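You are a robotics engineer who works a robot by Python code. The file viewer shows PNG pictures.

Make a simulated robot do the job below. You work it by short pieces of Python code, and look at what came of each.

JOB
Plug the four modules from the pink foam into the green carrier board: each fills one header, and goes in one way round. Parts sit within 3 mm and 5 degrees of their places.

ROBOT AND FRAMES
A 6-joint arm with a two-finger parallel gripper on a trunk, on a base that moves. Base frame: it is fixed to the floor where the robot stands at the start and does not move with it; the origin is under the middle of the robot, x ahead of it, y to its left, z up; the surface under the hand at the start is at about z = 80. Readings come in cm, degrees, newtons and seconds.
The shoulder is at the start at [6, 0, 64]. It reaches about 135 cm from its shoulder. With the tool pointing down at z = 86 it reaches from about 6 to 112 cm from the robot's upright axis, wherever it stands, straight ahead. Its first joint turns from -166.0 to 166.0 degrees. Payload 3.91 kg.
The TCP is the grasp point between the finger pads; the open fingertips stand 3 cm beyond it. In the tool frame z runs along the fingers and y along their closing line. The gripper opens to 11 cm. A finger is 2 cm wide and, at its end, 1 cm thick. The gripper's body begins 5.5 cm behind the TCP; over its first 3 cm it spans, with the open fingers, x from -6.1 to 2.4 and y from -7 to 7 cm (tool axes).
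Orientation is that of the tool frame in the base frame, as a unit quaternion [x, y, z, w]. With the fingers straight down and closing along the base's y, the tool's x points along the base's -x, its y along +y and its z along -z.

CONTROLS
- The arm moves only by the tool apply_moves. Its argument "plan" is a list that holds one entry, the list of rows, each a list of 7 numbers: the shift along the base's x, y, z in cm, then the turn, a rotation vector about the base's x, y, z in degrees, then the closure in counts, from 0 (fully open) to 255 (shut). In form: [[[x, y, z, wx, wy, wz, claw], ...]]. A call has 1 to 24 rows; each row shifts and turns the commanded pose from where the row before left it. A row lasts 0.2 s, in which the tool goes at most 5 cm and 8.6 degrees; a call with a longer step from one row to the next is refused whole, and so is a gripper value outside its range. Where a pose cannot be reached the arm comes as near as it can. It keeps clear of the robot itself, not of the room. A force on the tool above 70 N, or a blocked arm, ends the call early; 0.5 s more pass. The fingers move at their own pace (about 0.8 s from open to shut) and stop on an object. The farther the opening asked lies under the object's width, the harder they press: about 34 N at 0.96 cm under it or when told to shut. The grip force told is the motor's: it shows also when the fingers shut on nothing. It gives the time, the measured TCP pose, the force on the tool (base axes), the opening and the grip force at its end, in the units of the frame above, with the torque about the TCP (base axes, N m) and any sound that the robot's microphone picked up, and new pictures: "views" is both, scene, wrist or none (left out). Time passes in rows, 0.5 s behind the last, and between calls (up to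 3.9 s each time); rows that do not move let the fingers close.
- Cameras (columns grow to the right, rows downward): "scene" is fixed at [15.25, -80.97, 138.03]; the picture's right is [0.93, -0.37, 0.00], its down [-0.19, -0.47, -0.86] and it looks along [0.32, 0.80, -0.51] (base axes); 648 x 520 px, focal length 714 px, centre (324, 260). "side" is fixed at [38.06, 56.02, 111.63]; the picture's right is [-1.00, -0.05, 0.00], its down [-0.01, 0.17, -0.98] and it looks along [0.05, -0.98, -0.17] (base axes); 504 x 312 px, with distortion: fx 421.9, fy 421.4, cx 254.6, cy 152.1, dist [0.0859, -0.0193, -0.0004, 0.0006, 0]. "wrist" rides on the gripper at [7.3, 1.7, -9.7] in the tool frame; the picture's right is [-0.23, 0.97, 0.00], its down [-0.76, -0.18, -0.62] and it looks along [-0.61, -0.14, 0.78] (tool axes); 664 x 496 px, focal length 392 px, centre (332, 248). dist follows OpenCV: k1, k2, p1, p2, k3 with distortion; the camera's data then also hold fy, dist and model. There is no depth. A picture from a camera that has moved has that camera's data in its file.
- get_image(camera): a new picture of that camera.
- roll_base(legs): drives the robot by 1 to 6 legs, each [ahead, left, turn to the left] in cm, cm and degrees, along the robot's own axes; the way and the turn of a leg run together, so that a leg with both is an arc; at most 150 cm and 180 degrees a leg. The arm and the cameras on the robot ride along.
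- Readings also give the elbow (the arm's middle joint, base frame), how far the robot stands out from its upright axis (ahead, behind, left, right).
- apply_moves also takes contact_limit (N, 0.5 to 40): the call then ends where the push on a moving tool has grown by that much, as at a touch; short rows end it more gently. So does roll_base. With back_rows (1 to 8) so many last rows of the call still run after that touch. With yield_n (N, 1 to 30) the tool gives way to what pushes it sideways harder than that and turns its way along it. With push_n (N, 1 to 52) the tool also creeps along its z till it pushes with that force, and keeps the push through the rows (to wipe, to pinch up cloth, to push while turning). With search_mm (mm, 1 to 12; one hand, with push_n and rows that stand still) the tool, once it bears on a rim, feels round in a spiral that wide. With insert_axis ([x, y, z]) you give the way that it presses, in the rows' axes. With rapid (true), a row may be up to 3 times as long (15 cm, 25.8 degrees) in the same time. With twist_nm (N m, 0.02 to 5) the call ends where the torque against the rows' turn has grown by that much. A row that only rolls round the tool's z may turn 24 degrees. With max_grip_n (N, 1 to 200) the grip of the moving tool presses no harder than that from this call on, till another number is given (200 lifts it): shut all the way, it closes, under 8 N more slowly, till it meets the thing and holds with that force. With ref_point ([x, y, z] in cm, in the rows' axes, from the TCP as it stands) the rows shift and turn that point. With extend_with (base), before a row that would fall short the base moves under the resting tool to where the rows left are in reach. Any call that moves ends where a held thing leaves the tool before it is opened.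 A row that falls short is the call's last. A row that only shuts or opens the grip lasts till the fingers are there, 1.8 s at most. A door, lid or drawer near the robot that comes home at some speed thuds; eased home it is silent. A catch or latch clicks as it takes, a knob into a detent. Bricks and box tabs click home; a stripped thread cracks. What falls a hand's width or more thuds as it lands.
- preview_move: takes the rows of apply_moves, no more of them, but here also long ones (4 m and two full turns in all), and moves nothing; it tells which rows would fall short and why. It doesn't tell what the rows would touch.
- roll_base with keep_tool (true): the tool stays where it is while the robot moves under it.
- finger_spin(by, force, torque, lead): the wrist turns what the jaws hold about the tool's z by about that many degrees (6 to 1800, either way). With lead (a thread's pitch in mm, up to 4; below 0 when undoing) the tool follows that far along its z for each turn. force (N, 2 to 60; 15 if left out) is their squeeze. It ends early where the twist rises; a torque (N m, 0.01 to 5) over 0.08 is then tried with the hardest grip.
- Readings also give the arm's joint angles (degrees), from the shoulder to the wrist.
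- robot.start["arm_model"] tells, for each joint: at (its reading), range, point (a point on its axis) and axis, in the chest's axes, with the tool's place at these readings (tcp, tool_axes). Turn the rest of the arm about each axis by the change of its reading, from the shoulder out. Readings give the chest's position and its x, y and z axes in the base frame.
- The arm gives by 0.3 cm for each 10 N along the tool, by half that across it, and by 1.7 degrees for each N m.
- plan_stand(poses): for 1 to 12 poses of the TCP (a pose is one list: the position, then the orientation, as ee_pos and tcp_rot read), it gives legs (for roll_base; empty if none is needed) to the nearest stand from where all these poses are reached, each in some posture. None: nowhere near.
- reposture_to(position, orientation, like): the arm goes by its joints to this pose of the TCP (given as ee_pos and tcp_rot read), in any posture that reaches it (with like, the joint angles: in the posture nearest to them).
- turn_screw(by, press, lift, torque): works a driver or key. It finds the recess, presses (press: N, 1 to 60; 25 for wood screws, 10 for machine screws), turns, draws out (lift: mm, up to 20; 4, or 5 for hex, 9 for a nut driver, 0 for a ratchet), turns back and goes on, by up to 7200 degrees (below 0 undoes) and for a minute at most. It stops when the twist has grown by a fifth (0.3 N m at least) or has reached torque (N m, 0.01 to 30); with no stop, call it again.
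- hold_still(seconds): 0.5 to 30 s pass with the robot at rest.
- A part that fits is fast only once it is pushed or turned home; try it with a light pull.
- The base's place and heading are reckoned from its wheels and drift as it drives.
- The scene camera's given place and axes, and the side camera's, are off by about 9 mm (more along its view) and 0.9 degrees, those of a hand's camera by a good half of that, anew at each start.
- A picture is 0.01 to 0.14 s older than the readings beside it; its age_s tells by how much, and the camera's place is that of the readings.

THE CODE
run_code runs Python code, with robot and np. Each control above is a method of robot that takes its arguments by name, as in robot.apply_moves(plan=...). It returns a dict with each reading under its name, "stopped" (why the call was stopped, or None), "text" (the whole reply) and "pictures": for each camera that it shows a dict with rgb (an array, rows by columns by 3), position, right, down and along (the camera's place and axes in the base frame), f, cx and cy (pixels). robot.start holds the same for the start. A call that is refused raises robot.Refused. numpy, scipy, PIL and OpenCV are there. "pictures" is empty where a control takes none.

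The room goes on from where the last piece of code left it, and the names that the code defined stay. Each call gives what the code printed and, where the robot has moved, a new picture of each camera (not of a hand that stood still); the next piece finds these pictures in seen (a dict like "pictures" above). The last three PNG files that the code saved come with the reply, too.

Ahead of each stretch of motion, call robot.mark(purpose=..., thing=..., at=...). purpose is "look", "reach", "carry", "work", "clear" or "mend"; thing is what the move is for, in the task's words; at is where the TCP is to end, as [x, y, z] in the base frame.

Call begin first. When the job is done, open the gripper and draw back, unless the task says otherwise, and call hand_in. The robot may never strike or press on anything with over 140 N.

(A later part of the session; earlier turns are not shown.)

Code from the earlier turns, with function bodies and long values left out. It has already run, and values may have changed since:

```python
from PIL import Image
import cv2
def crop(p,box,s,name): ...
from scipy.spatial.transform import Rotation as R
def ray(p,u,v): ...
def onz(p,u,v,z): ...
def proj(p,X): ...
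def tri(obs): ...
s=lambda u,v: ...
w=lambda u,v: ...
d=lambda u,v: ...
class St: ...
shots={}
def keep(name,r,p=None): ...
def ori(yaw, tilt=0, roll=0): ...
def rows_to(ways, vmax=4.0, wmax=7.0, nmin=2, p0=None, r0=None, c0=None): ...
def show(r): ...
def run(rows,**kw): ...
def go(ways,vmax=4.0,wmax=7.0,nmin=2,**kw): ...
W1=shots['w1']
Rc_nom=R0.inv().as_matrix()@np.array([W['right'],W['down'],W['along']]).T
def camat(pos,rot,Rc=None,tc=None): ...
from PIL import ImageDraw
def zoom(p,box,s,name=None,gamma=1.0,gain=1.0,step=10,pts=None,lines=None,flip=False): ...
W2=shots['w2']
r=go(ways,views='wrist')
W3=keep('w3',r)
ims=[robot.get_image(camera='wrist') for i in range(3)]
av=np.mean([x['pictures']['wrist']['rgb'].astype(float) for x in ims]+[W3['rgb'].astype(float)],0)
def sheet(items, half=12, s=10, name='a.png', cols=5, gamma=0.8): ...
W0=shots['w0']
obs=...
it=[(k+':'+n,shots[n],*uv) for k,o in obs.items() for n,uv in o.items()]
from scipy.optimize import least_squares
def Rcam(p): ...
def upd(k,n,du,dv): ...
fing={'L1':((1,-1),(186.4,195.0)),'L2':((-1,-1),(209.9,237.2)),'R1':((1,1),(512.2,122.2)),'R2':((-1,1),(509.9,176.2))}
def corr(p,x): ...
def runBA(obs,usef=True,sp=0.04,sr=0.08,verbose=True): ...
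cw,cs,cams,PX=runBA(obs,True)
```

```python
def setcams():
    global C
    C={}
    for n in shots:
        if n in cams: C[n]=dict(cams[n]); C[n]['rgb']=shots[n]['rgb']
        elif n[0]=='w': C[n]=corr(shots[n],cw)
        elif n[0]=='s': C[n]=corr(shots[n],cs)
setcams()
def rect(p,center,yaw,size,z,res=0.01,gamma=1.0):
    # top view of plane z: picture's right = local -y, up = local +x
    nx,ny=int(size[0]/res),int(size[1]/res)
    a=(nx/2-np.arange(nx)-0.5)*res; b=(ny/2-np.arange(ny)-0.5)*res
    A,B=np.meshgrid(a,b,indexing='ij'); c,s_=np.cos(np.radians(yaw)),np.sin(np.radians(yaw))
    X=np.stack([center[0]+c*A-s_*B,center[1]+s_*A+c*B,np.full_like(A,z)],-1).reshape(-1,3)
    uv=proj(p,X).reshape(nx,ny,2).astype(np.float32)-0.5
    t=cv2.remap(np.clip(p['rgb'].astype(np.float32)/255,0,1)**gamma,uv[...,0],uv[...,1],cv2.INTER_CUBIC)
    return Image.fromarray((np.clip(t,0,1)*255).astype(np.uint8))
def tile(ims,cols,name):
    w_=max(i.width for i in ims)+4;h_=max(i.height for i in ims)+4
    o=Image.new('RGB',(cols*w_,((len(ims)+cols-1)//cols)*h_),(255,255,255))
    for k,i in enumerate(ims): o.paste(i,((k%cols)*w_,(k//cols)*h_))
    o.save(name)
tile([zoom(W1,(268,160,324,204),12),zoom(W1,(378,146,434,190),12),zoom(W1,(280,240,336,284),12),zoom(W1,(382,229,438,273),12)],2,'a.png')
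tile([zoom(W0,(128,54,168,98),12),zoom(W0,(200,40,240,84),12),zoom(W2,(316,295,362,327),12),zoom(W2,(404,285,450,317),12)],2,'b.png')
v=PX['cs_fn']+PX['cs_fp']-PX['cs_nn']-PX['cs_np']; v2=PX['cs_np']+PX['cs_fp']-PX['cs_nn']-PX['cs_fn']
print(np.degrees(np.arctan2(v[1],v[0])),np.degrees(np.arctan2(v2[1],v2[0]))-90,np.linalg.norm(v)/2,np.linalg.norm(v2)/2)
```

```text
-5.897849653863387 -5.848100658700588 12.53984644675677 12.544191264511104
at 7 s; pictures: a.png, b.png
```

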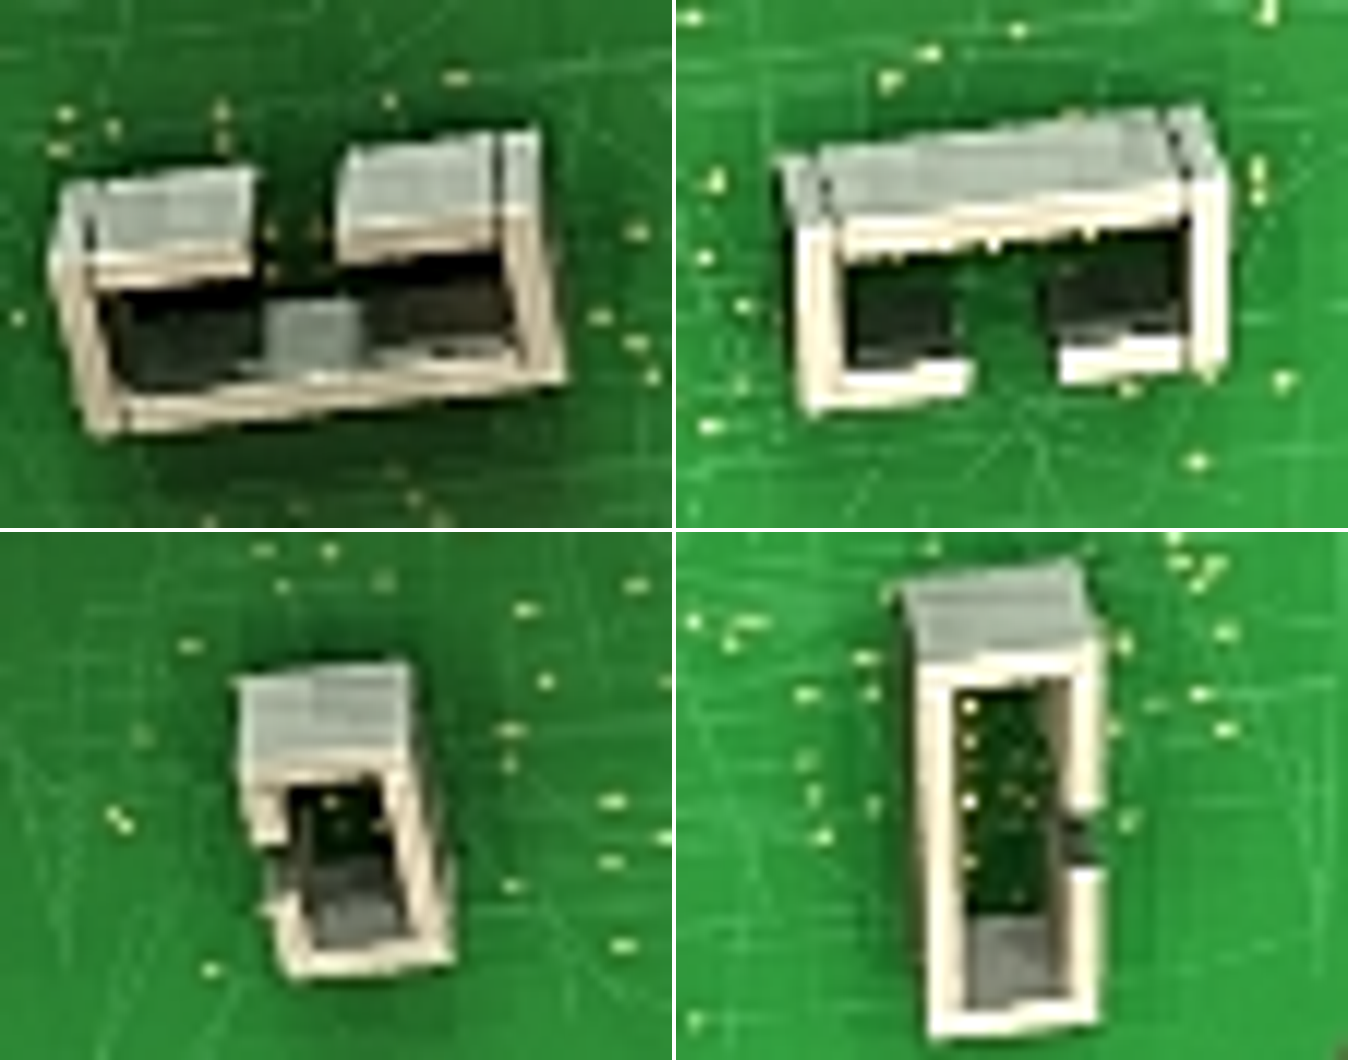

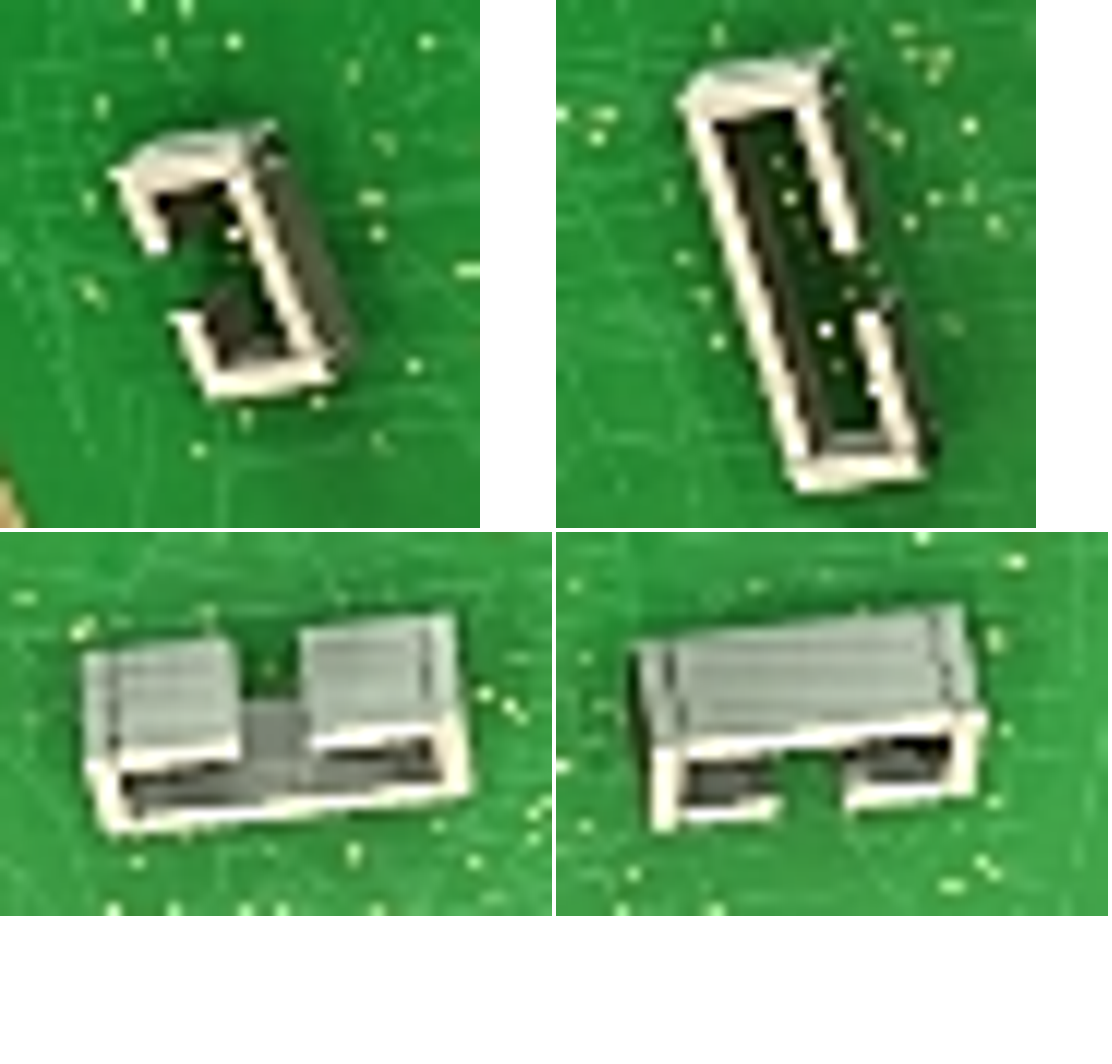

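```python
def T(org,off,pts,s=12): return [(org[0]+(x-off[0])/s,org[1]+(y-off[1])/s) for x,y in pts]
cor=[(-1,-1,1),(-1,1,1),(1,1,1),(1,-1,1),(-1,-1,0),(-1,1,0)]
hp={'nn':{'w1':T((268,160),(0,0),[(48,252),(540,208),(569,381),(90,438),(66,186),(538,130)]),'w2':T((316,295),(0,532),[(85,762),(458,716),(472,792),(107,834),(82,655),(453,613)])},
'np':{'w1':T((378,146),(676,0),[(793,226),(1230,172),(1226,364),(803,415),(778,160),(1203,106)]),'w2':T((404,285),(556,532),[(651,748),(986,708),(974,792),(652,830),(638,645),(962,604)])},
'fn':{'w1':T((280,240),(0,532),[(240,762),(408,745),(455,960),(286,980),(236,680),(408,662)]),'w0':T((128,54),(0,0),[(110,172),(240,155),(334,378),(212,398)])},
'fp':{'w1':T((382,229),(676,532),[(915,660),(1103,640),(1098,1020),(928,1040),(900,584),(1078,564)]),'w0':T((200,40),(556,0),[(678,96),(812,76),(927,474),(798,494)])}}
HD={}
for k,o in hp.items():
    def f(x):
        Rz=R.from_euler('z',x[3],degrees=True)
        return np.concatenate([(proj(C[n],x[:3]+Rz.apply(np.array(cor[:len(uv)])*[x[4]/2,x[5]/2,x[6]]))-uv).ravel() for n,uv in o.items()])
    so=least_squares(f,[60,-24,82,-6,2,2,.8]); HD[k]=so.x; print(k,so.x,np.abs(so.fun).max())
# modules: points in the module frame as functions of named dims
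def fitbody(picks,x0,d0,fixed={},prior={}):
    keys=list(d0)
    def parts(x):
        dd=dict(zip(keys,x[6:])); dd.update(fixed); return x[:3],R.from_euler('ZYX',x[3:6],degrees=True),dd
    def f(x):
        t,Rm,dd=parts(x)
        o=[(proj(C[n],t+Rm.apply(eval(e,{},dd)))[0]-uv)/(0.5 if n[0]=='w' else 0.8) for n,e,uv in picks]
        o.append((x[6:]-list(d0.values()))/0.5)
        for i,(m,sd) in prior.items(): o.append([(x[i]-m)/sd])
        return np.concatenate(o)
    so=least_squares(f,np.r_[x0,list(d0.values())],loss='soft_l1'); t,Rm,dd=parts(so.x)
    print('pos',t,'ypr',so.x[3:6],{k:round(v,3) for k,v in dd.items()})
    print('resid',[(n,e,(proj(C[n],t+Rm.apply(eval(e,{},dd)))[0]-uv).round(1).tolist()) for n,e,uv in picks if np.abs(proj(C[n],t+Rm.apply(eval(e,{},dd)))[0]-uv).max()>0.8])
    return t,Rm,dd
z=lambda org,s:(lambda x,y:(org[0]+x/s,org[1]+y/s))
a=z((170,70),10); b=z((75,110),10); c=z((325,410),14)
# origin: middle of the PCB's top face
red=[('w2','(-L/2,-W/2,0)',a(198,112)),('w2','(-L/2,W/2,0)',a(432,285)),('w2','(L/2,W/2,0)',a(685,922)),('w2','(L/2,W/2,-t)',a(713,908)),('w2','(-L/2,-W/2,-t)',a(225,96)),
('w2','(px-l/2,py-w/2,-h)',a(495,208)),('w2','(px-l/2,py+w/2,-h)',a(548,250)),('w2','(px+l/2,py+w/2,-h)',a(702,668)),('w2','(px-k/2,py+w/2+kd,-h)',a(636,452)),
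('w3','(-L/2,-W/2,0)',b(98,142)),('w3','(-L/2,-W/2,-t)',b(122,116)),('w3','(-L/2,W/2,0)',b(580,595)),('w3','(-L/2,W/2,-t)',b(603,566)),('w3','(L/2,W/2,0)',b(1008,692)),('w3','(L/2,W/2,-t)',b(1025,674)),
('w3','(px-l/2,py-w/2,-h)',b(530,177)),('w3','(px-l/2,py+w/2,-h)',b(630,280)),('w3','(px+l/2,py+w/2,-h)',b(915,380)),('w3','(px-l/2,py-w/2,-t)',b(413,313)),('w3','(px-l/2,py+w/2,-t)',b(513,412)),('w3','(px-k/2,py+w/2+kd,-h)',b(795,356)),('w3','(px-k/2,py+w/2+kd,-t)',b(688,482)),('w3','(px-k/2,py+w/2,-h)',b(775,336)),
('s0','(-L/2,W/2,0)',c(185,330)),('s0','(L/2,W/2,0)',c(645,205)),('s0','(-L/2,-W/2,0)',c(245,662))]
RED=fitbody(red,[39,-31,81,-5,0,45],dict(L=3.4,W=2.4,t=.16,l=2.2,w=.5,h=1.0,px=0,py=0,k=.3,kd=.12))
t,Rm,dd=RED
for e in ['(-L/2,-W/2,-t)','(L/2,-W/2,-t)','(-L/2,W/2,0)','(L/2,W/2,0)','(px-l/2,py-w/2,-h)','(px+l/2,py-w/2,-h)','(px+l/2,py+w/2,-h)']: print(e,t+Rm.apply(eval(e,{},dd)))
a=z((440,5),10); b=z((405,25),10); c=z((285,340),14)
blue=[('w2','(-L/2,-W/2,0)',a(140,268)),('w2','(-L/2,W/2,0)',a(824,70)),('w2','(L/2,-W/2,0)',a(150,930)),('w2','(-dl/2,d0,dh)',a(316,348)),('w2','(-dl/2,d1,dh)',a(826,200)),('w2','(dl/2,d1,dh)',a(760,818)),('w2','(dl/2,d0,dh)',a(312,942)),('w2','(-dl/2,d0,0)',a(278,285)),('w2','(-dl/2,d1,0)',a(775,140)),
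('w3','(-L/2,-W/2,-t)',b(135,378)),('w3','(-L/2,-W/2,0)',b(142,414)),('w3','(-L/2,W/2,-t)',b(1000,146)),('w3','(-L/2,W/2,0)',b(1010,184)),('w3','(L/2,-W/2,0)',b(98,698)),('w3','(-dl/2,d0,dh)',b(345,582)),('w3','(-dl/2,d1,dh)',b(968,422)),('w3','(dl/2,d1,dh)',b(778,675)),('w3','(dl/2,d0,dh)',b(272,802)),('w3','(-dl/2,d0,0)',b(312,408)),('w3','(-dl/2,d1,0)',b(932,240)),
('w3','(-l/2,py-w/2,-h)',b(412,135)),('w3','(-l/2,py+w/2,-h)',b(572,92)),('w3','(-k/2,py-w/2-kd,-h)',b(328,250)),('w3','(-k/2,py-w/2,-h)',b(378,238)),
('s0','(-L/2,-W/2,0)',c(275,515)),('s0','(L/2,-W/2,0)',c(630,410)),('s0','(-L/2,W/2,0)',c(140,322)),('s0','(dl/2,d1,dh)',c(488,182))]
BLUE=fitbody(blue,[39,-16,81,-10,0,0],dict(L=3.2,W=2.8,t=.16,l=1.8,w=.5,h=1.0,py=0,kd=.12,dl=2.8,d0=-.7,d1=1.2,dh=.6),fixed=dict(k=.3))
```

```text
nn [ 57.018 -28.025  82.027  -6.247   1.088   2.614   0.821] 0.6123454375610322
np [ 57.56  -20.88   82.03   -5.518   1.1     2.224   0.805] 0.39724879793658374
fn [ 63.956 -28.957  81.965  -5.296   1.801   1.083   0.823] 0.6150788390972366
fp [ 64.563 -21.411  81.952  -5.797   3.034   1.087   0.777] 0.2177129532748765
pos [ 38.68  -30.494  80.996] ypr [-5.059  0.287 54.778] {'L': np.float64(3.769), 'W': np.float64(2.544), 't': np.float64(0.171), 'l': np.float64(2.474), 'w': np.float64(0.581), 'h': np.float64(0.92), 'px': np.float64(-0.024), 'py': np.float64(-0.001), 'k': np.float64(0.179), 'kd': np.float64(0.132)}
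resid [('w2', '(-L/2,-W/2,0)', [2.7, -0.2]), ('w2', '(-L/2,W/2,0)', [1.8, 0.0]), ('w2', '(L/2,W/2,0)', [2.1, -0.1]), ('w2', '(L/2,W/2,-t)', [2.0, -0.2]), ('w2', '(-L/2,-W/2,-t)', [3.0, 0.0]), ('w2', '(px-l/2,py-w/2,-h)', [2.0, 0.4]), ('w2', '(px-l/2,py+w/2,-h)', [2.0, 0.1]), ('w2', '(px+l/2,py+w/2,-h)', [2.1, -0.2]), ('w2', '(px-k/2,py+w/2+kd,-h)', [2.0, 1.1]), ('w3', '(px+l/2,py+w/2,-h)', [-0.2, 1.0]), ('w3', '(px-l/2,py-w/2,-t)', [-1.0, 0.5]), ('s0', '(-L/2,W/2,0)', [0.2, -0.8]), ('s0', '(L/2,W/2,0)', [0.3, 0.8]), ('s0', '(-L/2,-W/2,0)', [-0.1, -1.0])]
(-L/2,-W/2,-t) [ 36.745 -30.918  79.868]
(L/2,-W/2,-t) [ 40.5   -31.251  79.849]
(-L/2,W/2,0) [ 36.873 -29.597  82.045]
(L/2,W/2,0) [ 40.627 -29.93   82.026]
(px-l/2,py-w/2,-h) [ 37.472 -29.801  80.233]
(px+l/2,py-w/2,-h) [ 39.937 -30.019  80.221]
(px+l/2,py+w/2,-h) [ 39.969 -29.686  80.696]
pos [ 38.865 -16.692  80.806] ypr [ 1.79   0.155 -0.092] {'L': np.float64(3.401), 'W': np.float64(2.946), 't': np.float64(0.137), 'l': np.float64(2.108), 'w': np.float64(0.576), 'h': np.float64(0.937), 'py': np.float64(0.006), 'kd': np.float64(0.198), 'dl': np.float64(2.934), 'd0': np.float64(-0.902), 'd1': np.float64(1.257), 'dh': np.float64(0.661), 'k': 0.3}
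resid [('w2', '(-L/2,-W/2,0)', [2.0, -0.2]), ('w2', '(-L/2,W/2,0)', [1.8, 0.1]), ('w2', '(L/2,-W/2,0)', [2.1, 0.6]), ('w2', '(-dl/2,d0,dh)', [1.4, -0.3]), ('w2', '(-dl/2,d1,dh)', [1.2, 0.2]), ('w2', '(dl/2,d1,dh)', [1.0, 0.0]), ('w2', '(dl/2,d0,dh)', [0.8, -0.8]), ('w2', '(-dl/2,d0,0)', [1.1, -0.3]), ('w2', '(-dl/2,d1,0)', [1.0, 0.1]), ('w3', '(-dl/2,d0,dh)', [-1.5, 0.1]), ('w3', '(-dl/2,d1,dh)', [-1.2, 0.0]), ('w3', '(dl/2,d0,dh)', [-1.4, -0.1]), ('w3', '(-dl/2,d0,0)', [-1.6, -1.0]), ('w3', '(-dl/2,d1,0)', [-0.9, -0.8]), ('s0', '(-L/2,W/2,0)', [0.5, -0.8])]
at 7 s; pictures: none, as the robot has not moved
```

```python
obs2={k:dict(v) for k,v in obs.items()}
for tag,pk in (('r',red),('b',blue)):
    for n,e,uv in pk: obs2.setdefault(tag+e,{})[n]=uv
for k,o in hp.items():
    for n,uv in o.items():
        for i,q in enumerate(uv): obs2.setdefault(f'h{k}{i}',{})[n]=q
obs2={k:v for k,v in obs2.items() if len(v)>1}
import io,contextlib
cw,cs,cams,PX=runBA(obs2,True,sp=0.07,sr=0.12)
setcams()
for k,o in hp.items():
    def f(x):
        Rz=R.from_euler('z',x[3],degrees=True)
        return np.concatenate([(proj(C[n],x[:3]+Rz.apply(np.array(cor[:len(uv)])*[x[4]/2,x[5]/2,x[6]]))-uv).ravel() for n,uv in o.items()])
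    so=least_squares(f,[60,-24,82,-6,2,2,.8]); HD[k]=so.x; print(k,so.x,np.abs(so.fun).max())
RED=fitbody(red,[39,-31,81,-5,0,45],dict(L=3.4,W=2.4,t=.16,l=2.2,w=.5,h=1.0,px=0,py=0,k=.3,kd=.12))
BLUE=fitbody(blue,[39,-16,81,-10,0,0],dict(L=3.2,W=2.8,t=.16,l=1.8,w=.5,h=1.0,py=0,kd=.12,dl=2.8,d0=-.7,d1=1.2,dh=.6),fixed=dict(k=.3))
tile([zoom(W1,(283,28,355,122),9,gamma=.7),zoom(W2,(333,220,391,280),12,gamma=.7)],2,'a.png')
zoom(W1,(412,266,476,322),14,'b.png',gamma=.5)
```

```text
cost 62.47326237509283 cw [-0.487  0.124  0.981  0.007  0.044  0.406] sd [0.051 0.074 0.118 0.189 0.179 0.082] 
cs [-0.246  0.654 -0.087 -0.27  -0.165  0.374] fg [0.965 5.528 2.98 ]
[[ 0.039  0.001  0.009 -0.037  0.101  0.011]
 [ 0.011 -0.029 -0.049  0.098  0.024  0.003]
 [ 0.034  0.014  0.013 -0.001 -0.063  0.074]
 [-0.1    0.004  0.02  -0.033 -0.036 -0.029]]
{'foam_nn:w3': [0.7, -0.1], 'foam_nn:w2': [-4.1, -0.1], 'r(L/2,W/2,0):s0': [0.1, 1.1], 'L1': [0.2, -0.1], 'L2': [-0.1, 0.2], 'R1': [0.1, 0.0], 'R2': [-0.2, -0.1]}
ws_nn [ 52.449 -31.522  80.885]
ws_np [ 53.984 -16.459  80.902]
ws_fn [ 67.485 -33.075  80.833]
ws_fp [ 69.062 -17.991  80.785]
cs_nn [ 53.859 -30.368  82.043]
cs_np [ 55.123 -17.89   82.056]
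cs_fn [ 66.318 -31.654  81.96 ]
cs_fp [ 67.618 -19.156  82.007]
chip [ 60.755 -24.768  82.067]
foam_fn [ 48.082 -30.942  80.249]
foam_fp [ 49.664 -16.065  80.232]
foam_nn [ 39.195 -29.954  80.275]
ps1 [39.744 -9.225 81.122]
ps2 [44.895 -9.768 81.117]
r(-L/2,-W/2,0) [ 36.702 -31.111  80.012]
r(-L/2,W/2,0) [ 36.834 -29.632  82.096]
r(L/2,W/2,0) [ 40.579 -29.94   82.087]
r(L/2,W/2,-t) [ 40.588 -29.826  82.004]
r(-L/2,-W/2,-t) [ 36.682 -30.968  79.951]
r(px-l/2,py-w/2,-h) [ 37.408 -29.81   80.296]
r(px-l/2,py+w/2,-h) [ 37.449 -29.5    80.773]
r(px+l/2,py+w/2,-h) [ 39.971 -29.739  80.696]
r(px-k/2,py+w/2+kd,-h) [ 38.541 -29.491  80.891]
b(-L/2,-W/2,0) [ 37.218 -18.232  80.842]
b(-L/2,W/2,0) [ 37.118 -15.26   80.842]
b(L/2,-W/2,0) [ 40.569 -18.126  80.862]
b(-dl/2,d0,dh) [ 37.444 -17.613  81.519]
b(-dl/2,d1,dh) [ 37.361 -15.448  81.521]
b(dl/2,d1,dh) [ 40.309 -15.36   81.515]
b(dl/2,d0,dh) [ 40.416 -17.499  81.515]
b(-dl/2,d0,0) [ 37.425 -17.618  80.898]
b(-dl/2,d1,0) [ 37.351 -15.457  80.885]
hnn0 [ 56.241 -29.192  82.96 ]
hnn1 [ 56.661 -26.628  82.833]
hnn2 [ 57.7   -26.737  82.848]
hnn3 [ 57.419 -29.348  82.873]
hnn4 [ 56.327 -29.217  82.056]
hnn5 [ 56.604 -26.626  82.05 ]
hnp0 [ 56.863 -21.896  82.916]
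hnp1 [ 57.098 -19.667  82.893]
hnp2 [ 58.193 -19.78   82.898]
hnp3 [ 57.958 -21.991  82.923]
hnp4 [ 56.905 -21.866  82.076]
hnp5 [ 57.144 -19.646  82.032]
hfn0 [ 62.973 -29.326  82.845]
hfn1 [ 63.117 -28.285  82.796]
hfn2 [ 64.87  -28.431  82.84 ]
hfn3 [ 64.785 -29.52   82.83 ]
hfp0 [ 62.988 -21.747  82.764]
hfp1 [ 63.095 -20.649  82.778]
hfp2 [ 66.109 -20.963  82.769]
hfp3 [ 65.993 -22.038  82.809]
nn [ 57.005 -27.98   82.055  -6.347   1.089   2.616   0.823] 0.5712197382622435
np [ 57.543 -20.826  82.086  -5.62    1.101   2.228   0.805] 0.3826926058495701
fn [ 63.94  -28.902  81.997  -5.251   1.801   1.083   0.818] 0.545120681102162
fp [ 64.546 -21.348  82.007  -5.772   3.033   1.088   0.774] 0.17621194976720744
pos [ 38.637 -30.523  81.049] ypr [-4.855  0.385 54.769] {'L': np.float64(3.777), 'W': np.float64(2.549), 't': np.float64(0.16), 'l': np.float64(2.475), 'w': np.float64(0.573), 'h': np.float64(0.922), 'px': np.float64(-0.021), 'py': np.float64(0.0), 'k': np.float64(0.212), 'kd': np.float64(0.142)}
resid [('s0', '(L/2,W/2,0)', [0.2, 1.2])]
pos [ 38.874 -16.693  80.854] ypr [ 1.892  0.135 -0.012] {'L': np.float64(3.417), 'W': np.float64(2.97), 't': np.float64(0.147), 'l': np.float64(2.119), 'w': np.float64(0.58), 'h': np.float64(0.954), 'py': np.float64(-0.002), 'kd': np.float64(0.198), 'dl': np.float64(2.939), 'd0': np.float64(-0.871), 'd1': np.float64(1.29), 'dh': np.float64(0.669), 'k': 0.3}
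resid [('w2', '(L/2,-W/2,0)', [0.4, 1.0]), ('w3', '(-dl/2,d0,0)', [-0.1, -1.1])]
at 7 s; pictures: a.png, b.png
```

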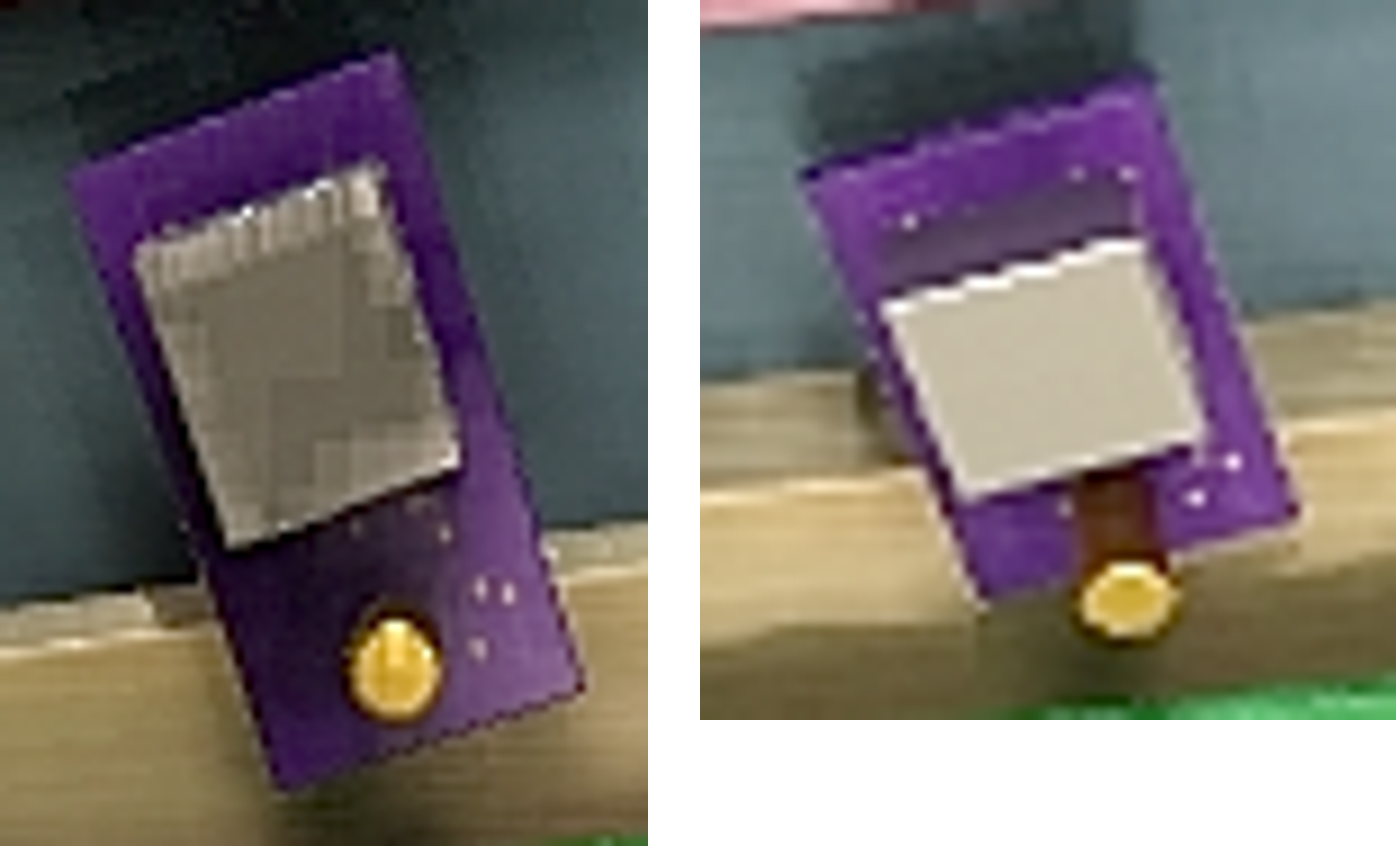

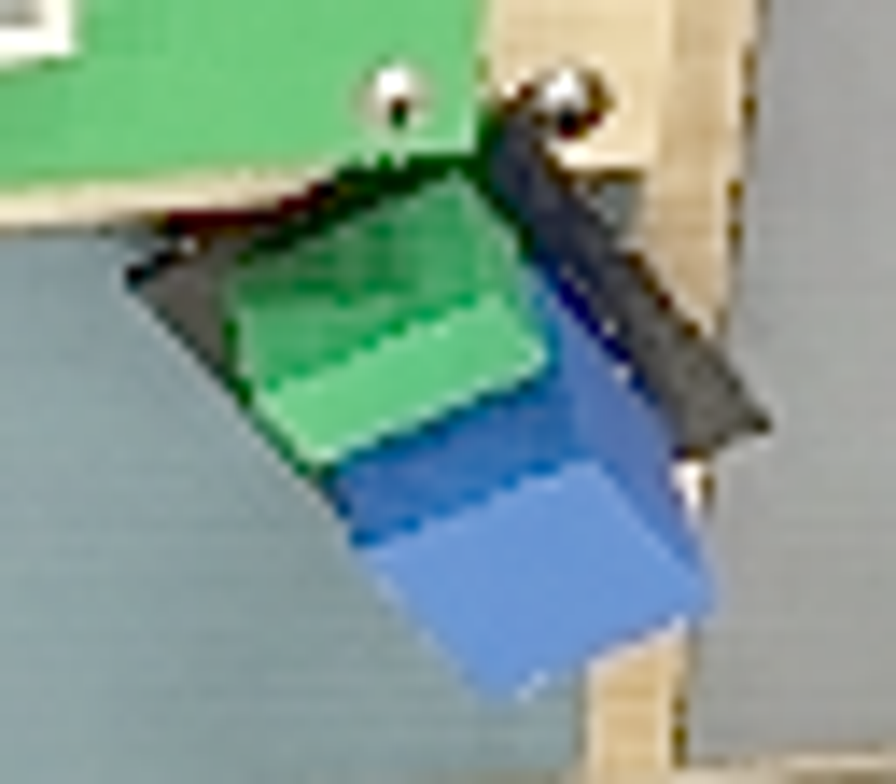

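```python
del obs2['foam_nn']
a=z((283,28),9); b=lambda x,y:(333+(x-700)/12,220+y/12); c=z((280,135),18); e_=z((400,355),14)
pur=[('w1','(-L/2,-W/2,0)',a(64,182)),('w1','(-L/2,W/2,0)',a(397,54)),('w1','(L/2,W/2,0)',a(587,692)),('w1','(L/2,-W/2,0)',a(279,797)),('w1','(s1,-sw/2,sh)',a(226,552)),('w1','(s1,sw/2,sh)',a(464,467)),('w1','(ax,0,ah)',a(396,677)),
('w2','(-L/2,-W/2,0)',b(800,190)),('w2','(-L/2,W/2,0)',b(1158,84)),('w2','(L/2,W/2,0)',b(1303,518)),('w2','(L/2,-W/2,0)',b(982,606)),('w2','(s0,-sw/2,sh)',b(878,306)),('w2','(s0,sw/2,sh)',b(1143,236)),('w2','(s1,sw/2,sh)',b(1206,438)),('w2','(s1,-sw/2,sh)',b(960,502)),('w2','(ax,0,ah)',b(1128,601)),
('w3','(-L/2,-W/2,0)',c(158,452)),('w3','(-L/2,W/2,0)',c(700,290)),('w3','(L/2,W/2,0)',c(925,520)),('w3','(s0,-sw/2,sh)',c(305,615)),('w3','(s0,sw/2,sh)',c(692,520)),('w3','(-l/2,-.29,-.93)',c(402,238)),('w3','(-l/2,.29,-.93)',c(545,198)),
('s0','(-L/2,-W/2,0)',e_(362,520)),('s0','(-L/2,W/2,0)',e_(220,375)),('s0','(L/2,-W/2,0)',e_(757,340)),('s0','(s0,-sw/2,sh)',e_(400,420)),('s0','(s0,sw/2,sh)',e_(290,315))]
PUR=fitbody(pur,[51,-24.5,81,7,-8,0],dict(L=3.8,W=2.0,s0=-1.3,s1=.4,sw=1.5,sh=.6,ax=1.3,ah=.9,l=1.5))
a=z((240,85),14); b=z((412,266),14); e_=z((515,290),16)
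rel=[('w0','(-L/2,-W/2,0)',a(140,343)),('w0','(L/2,W/2,0)',a(720,512)),('w0','(-L/2,W/2,0)',a(400,148)),('w0','(c0,-cw/2,ch)',a(298,518)),('w0','(c0,cw/2,ch)',a(443,410)),('w0','(c1,cw/2,ch)',a(603,592)),('w0','(c1,-cw/2,ch)',a(460,705)),('w0','(g0,-gw/2,gh)',a(196,382)),('w0','(g0,gw/2,gh)',a(352,272)),('w0','(g1,gw/2,gh)',a(424,345)),('w0','(g1,-gw/2,gh)',a(272,462)),('w0','(c1,cw/2,0)',a(622,510)),('w0','(g0,gw/2,0)',a(363,213)),
('w1','(-L/2,-W/2,0)',b(120,280)),('w1','(L/2,W/2,0)',b(775,428)),('w1','(c0,-cw/2,ch)',b(355,552)),('w1','(c0,cw/2,ch)',b(588,456)),('w1','(c1,cw/2,ch)',b(720,604)),('w1','(c1,-cw/2,ch)',b(495,705)),('w1','(g0,-gw/2,gh)',b(250,398)),('w1','(g0,gw/2,gh)',b(494,292)),('w1','(g1,gw/2,gh)',b(552,362)),('w1','(g1,-gw/2,gh)',b(315,468)),('w1','(g0,gw/2,0)',b(460,170)),('w1','(g0,-gw/2,0)',b(222,278)),
('s0','(c0,-cw/2,ch)',e_(472,335)),('s0','(c1,-cw/2,ch)',e_(603,262)),('s0','(c1,cw/2,ch)',e_(445,187)),('s0','(c0,cw/2,ch)',e_(322,268)),('s0','(L/2,-W/2,0)',e_(655,425))]
REL=fitbody(rel,[71,-18.5,81,20,5,0],dict(L=3.6,W=2.6,c0=-.4,c1=1.5,cw=1.5,ch=1.5,g0=-1.5,g1=-.7,gw=1.5,gh=1.0))
# propeller and housing
Cs=C['s0']
print('blade tip near',tri([(Cs,326,316),(C['w3'],631,162)]),tri([(Cs,326,316),(corr(shots['d0'],np.zeros(6)),235,267)]))
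print('blade w2',tri([(Cs,326,316),(C['w2'],606,152)]))
s_=lambda x,y:(C['s1'],340+x/4,100+y/4)
ee=shots['w1']['ee']
for nm,(x,y) in dict(far=(878,345),low=(795,540),hinge=(778,205)).items():
    o,d_=ray(*s_(x,y))
    print(nm,[ (o+d_*(ee[1]+yy-o[1])/d_[1]-ee) for yy in (-2,-3,-4)])
for nm,(x,y) in dict(far=(75,425),low=(182,635),hinge=(178,275),cam=(878,342),camlow=(820,405),fing=(480,915),body0=(390,575),body1=(560,575)).items():
    o,d_=ray(shots['d1'],130+x/7,50+y/7)
    print(nm,[ (o+d_*(ee[1]+yy-o[1])/d_[1]-ee) for yy in (2,4,6)])
```

```text
pos [ 51.459 -24.833  80.877] ypr [ 4.881 -6.314 -1.673] {'L': np.float64(3.967), 'W': np.float64(2.21), 's0': np.float64(-1.475), 's1': np.float64(0.294), 'sw': np.float64(1.607), 'sh': np.float64(0.686), 'ax': np.float64(1.305), 'ah': np.float64(0.948), 'l': np.float64(1.479)}
resid []
pos [ 71.102 -18.756  80.775] ypr [23.21   3.616  2.186] {'L': np.float64(3.712), 'W': np.float64(2.67), 'c0': np.float64(-0.493), 'c1': np.float64(1.378), 'cw': np.float64(1.5), 'ch': np.float64(1.479), 'g0': np.float64(-1.587), 'g1': np.float64(-0.802), 'gw': np.float64(1.565), 'gh': np.float64(0.99)}
resid [('s0', '(c0,-cw/2,ch)', [1.1, 1.1])]
blade tip near (array([ 42.299, -10.241,  84.699]), [[-7.0, -9.3], [-33.8, -14.6]]) (array([44.276, -8.114, 81.387]), [[1.1, -0.6], [1.0, 0.4]])
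blade w2 (array([ 42.55, -12.19,  84.69]), [[0.5, -1.6], [-2.9, -3.5]])
far [array([12.057, -2.   ,  8.602]), array([11.169, -3.   ,  9.195]), array([10.28 , -4.   ,  9.789])]
low [array([10.385, -2.   ,  2.992]), array([ 9.526, -3.   ,  3.687]), array([ 8.668, -4.   ,  4.382])]
hinge [array([ 8.044, -2.   , 13.25 ]), array([ 7.228, -3.   , 13.759]), array([ 6.412, -4.   , 14.269])]
far [array([11.216,  2.   ,  9.479]), array([10.572,  4.   ,  9.634]), array([9.928, 6.   , 9.79 ])]
low [array([8.605, 2.   , 3.858]), array([8.028, 4.   , 4.158]), array([7.451, 6.   , 4.457])]
hinge [array([ 8.288,  2.   , 13.435]), array([ 7.719,  4.   , 13.489]), array([ 7.15 ,  6.   , 13.543])]
cam [array([-10.149,   2.   ,  11.776]), array([-10.245,   4.   ,  11.873]), array([-10.341,   6.   ,  11.969])]
camlow [array([-8.62 ,  2.   , 10.126]), array([-8.755,  4.   , 10.265]), array([-8.89 ,  6.   , 10.403])]
fing [array([ 0.726,  2.   , -3.812]), array([ 0.351,  4.   , -3.316]), array([-0.024,  6.   , -2.819])]
body0 [array([2.933, 2.   , 5.531]), array([2.502, 4.   , 5.787]), array([2.07 , 6.   , 6.044])]
body1 [array([-1.64 ,  2.   ,  5.565]), array([-1.954,  4.   ,  5.821]), array([-2.268,  6.   ,  6.076])]
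at 7 s; pictures: none, as the robot has not moved
```

```python
def claw(w_): return int(round(255*(1-w_/11.0)))
def snap(name,r,n=3):
    q=keep(name,r); q['rgb']=np.mean([robot.get_image(camera='wrist')['pictures']['wrist']['rgb'].astype(float) for i in range(n)],0); setcams(); return C[name]
def boxlines(t,Rm,x0,x1,y0,y1,z0,z1):
    Pn=np.array([[x,y,z_] for x in (x0,x1) for y in (y0,y1) for z_ in (z0,z1)]); Pn=t+Rm.apply(Pn)
    return [(Pn[i],Pn[j]) for i in range(8) for j in range(i+1,8) if bin(i^j).count('1')==1]
def pl(p,L): return [(proj(p,a_)[0],proj(p,b_)[0]) for a_,b_ in L]
def bluelines(t,Rm,dd=BLUE[2]): return boxlines(t,Rm,-dd['L']/2,dd['L']/2,-dd['W']/2,dd['W']/2,-.16,0)+boxlines(t,Rm,-dd['dl']/2,dd['dl']/2,dd['d0'],dd['d1'],0,dd['dh'])
robot.mark(purpose='reach',thing='the blue display module',at=[38.87,-16.69,83.35])
ways=[([36.5,-19.3,87.3],ori(1,28),claw(7.5)),([38.87,-16.69,86.3],ori(1.9),claw(4.5))]
print(robot.preview_move(plan=[rows_to(ways)])['text'])
r=go(ways,views='wrist')
p=snap('w4',r)
zoom(p,(200,60,440,260),5,'a.png',gamma=.7,lines=pl(p,bluelines(*BLUE[:2])))
```

```text
every row is in reach
{'t': 10.2, 'stopped': None, 'ee_pos': [38.9, -16.7, 86.37], 'tcp_rot': [-0.016, 1.0, -0.002, -0.003], 'force': [0.5, -0.3, 0.1], 'wrist_torque': [0.0, 0.01, -0.01], 'gripper_width': 4.52, 'finger_force': 0.0, 'joint angles': [26.8, -20.3, 0.0, 130.2, -0.3, 70.1, -28.4]}
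at 10 s; pictures: scene, wrist, side, a.png
```

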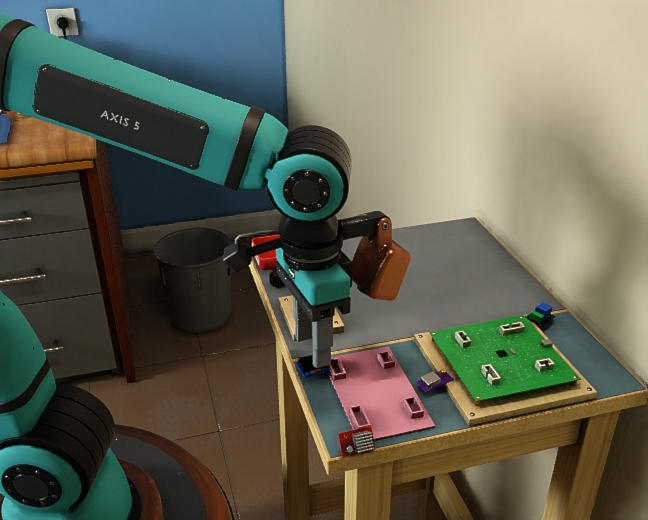

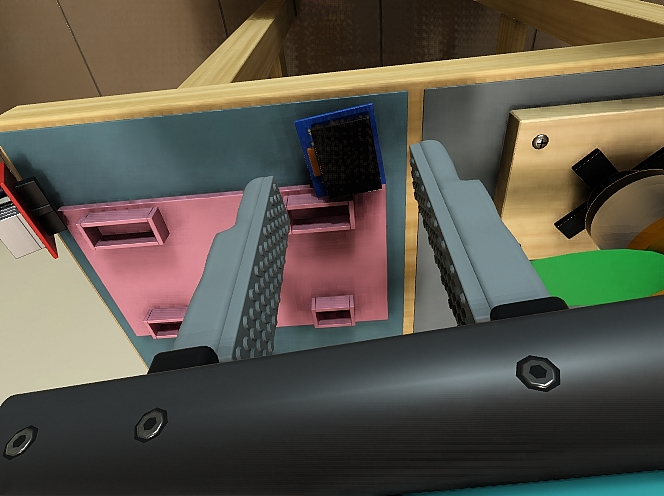

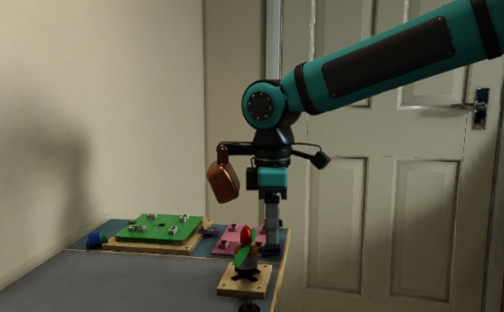

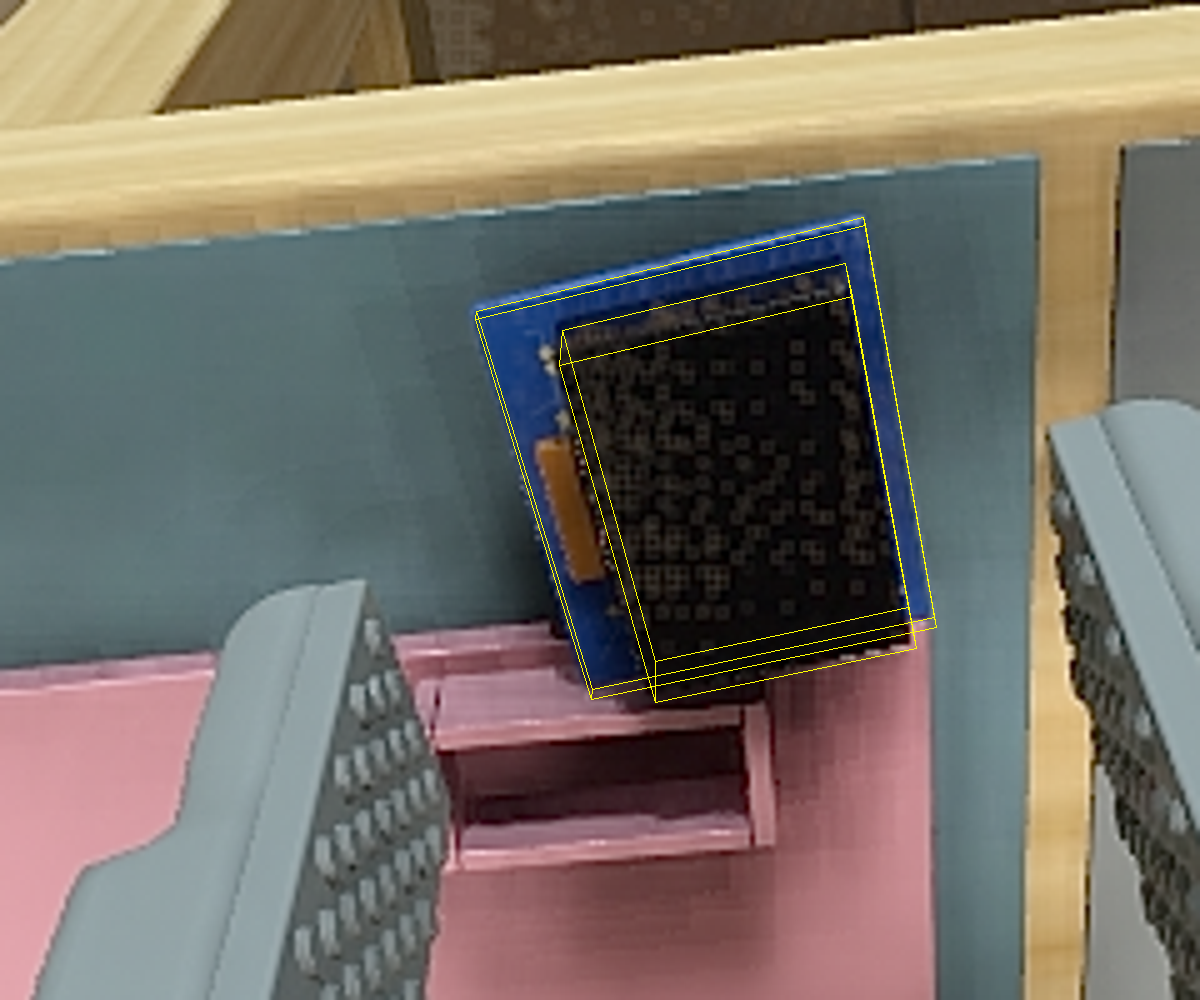

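```python
r=go([([38.85,-16.72,83.38],ori(1.9),claw(4.0))],vmax=1.0,contact_limit=6)
if not r['stopped']:
    r=run([[0,0,0,0,0,0,claw(3.2)],[0,0,0,0,0,0,claw(2.6)],[0,0,0,0,0,0,claw(1.8)]],views='wrist')
    p=snap('w5',r)
    zoom(p,(240,110,460,290),5.5,'a.png',gamma=.7,lines=pl(p,bluelines(*BLUE[:2])))
```

```text
{'t': 12.1, 'stopped': None, 'ee_pos': [38.74, -16.7, 83.27], 'tcp_rot': [-0.016, 1.0, 0.001, 0.001], 'force': [-0.4, -0.7, 0.4], 'wrist_torque': [-0.02, 0.01, -0.04], 'gripper_width': 4.05, 'finger_force': 0.1, 'joint angles': [27.1, -19.5, 0.0, 133.0, 0.2, 66.4, -29.0]}
{'t': 13.1, 'stopped': None, 'ee_pos': [38.8, -16.7, 83.25], 'tcp_rot': [-0.014, 1.0, 0.001, 0.0], 'force': [-0.6, 0.6, -0.2], 'wrist_torque': [0.02, 0.02, 0.0], 'gripper_width': 2.86, 'finger_force': 32.3, 'joint angles': [27.0, -19.4, 0.0, 132.9, 0.1, 66.5, -28.8]}
at 13 s; pictures: scene, wrist, side, a.png
```

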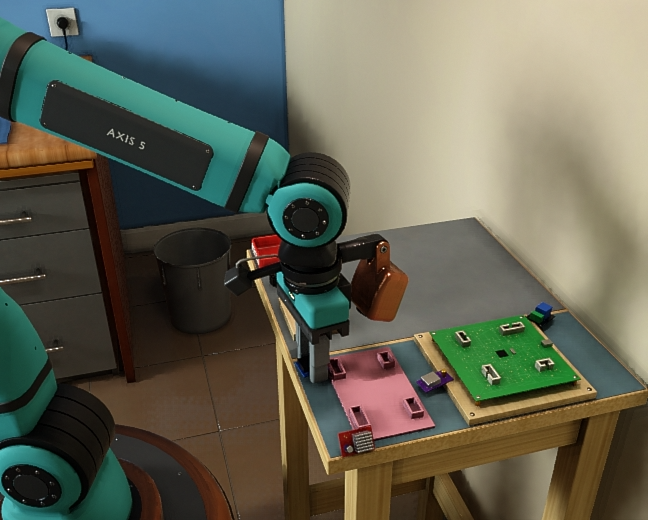

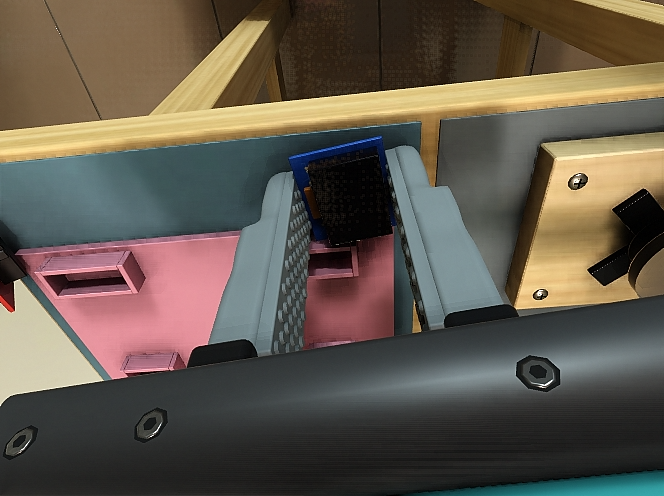

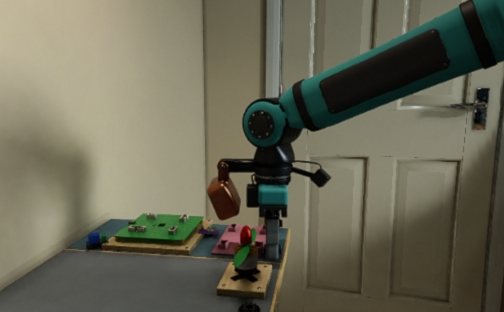

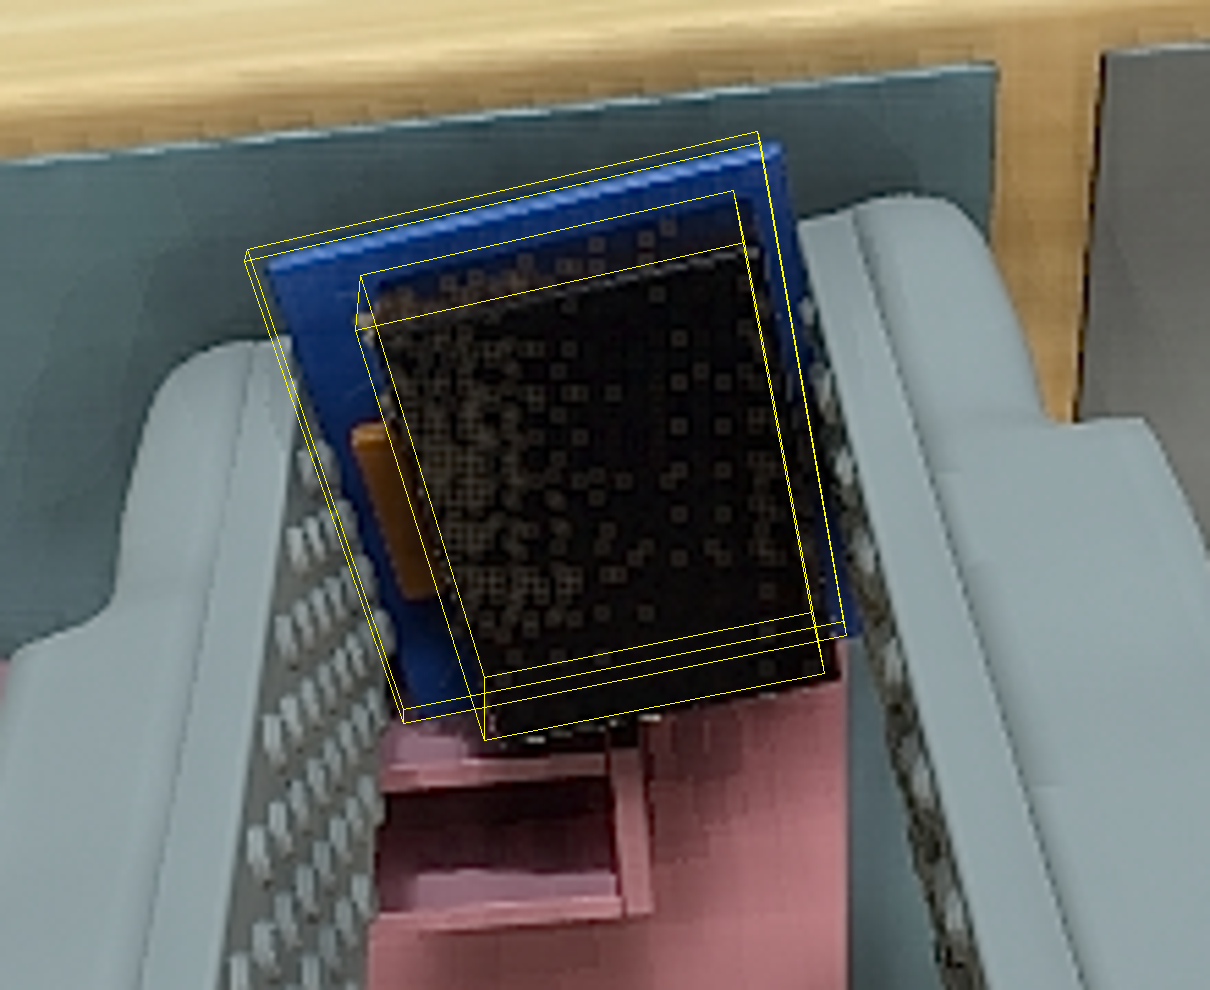

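```python
BY=-5.87
robot.mark(purpose='carry',thing='the blue display module',at=[57.0,-27.98,85.4])
ways=[([38.9,-16.8,86.3],ori(1.9),255),([41.5,-18.5,88.6],ori(-10),255),([54,-26.2,88.6],ori(-82),255),([57.0,-27.98,87.8],ori(BY-90),255)]
rows=rows_to(ways,vmax=3.0); print(len(rows),robot.preview_move(plan=[rows])['text'])
r=run(rows,views='wrist')
p=snap('w6',r)
def hdrlines(k):
    x=HD[k]; return boxlines(x[:3],R.from_euler('z',BY,degrees=True),-x[4]/2,x[4]/2,-x[5]/2,x[5]/2,0,0.8)
zoom(p,(240,90,460,270),5.5,'a.png',gamma=.7,lines=pl(p,hdrlines('nn')))
```

```text
17 every row is in reach
{'t': 17.6, 'stopped': None, 'ee_pos': [57.12, -27.97, 87.94], 'tcp_rot': [0.74, 0.673, -0.003, 0.002], 'force': [0.3, 0.2, 0.5], 'wrist_torque': [0.01, 0.04, 0.0], 'gripper_width': 2.86, 'finger_force': 32.8, 'joint angles': [28.7, 0.3, 0.0, 109.9, -0.3, 69.6, 66.8]}
at 18 s; pictures: scene, wrist, side, a.png
```

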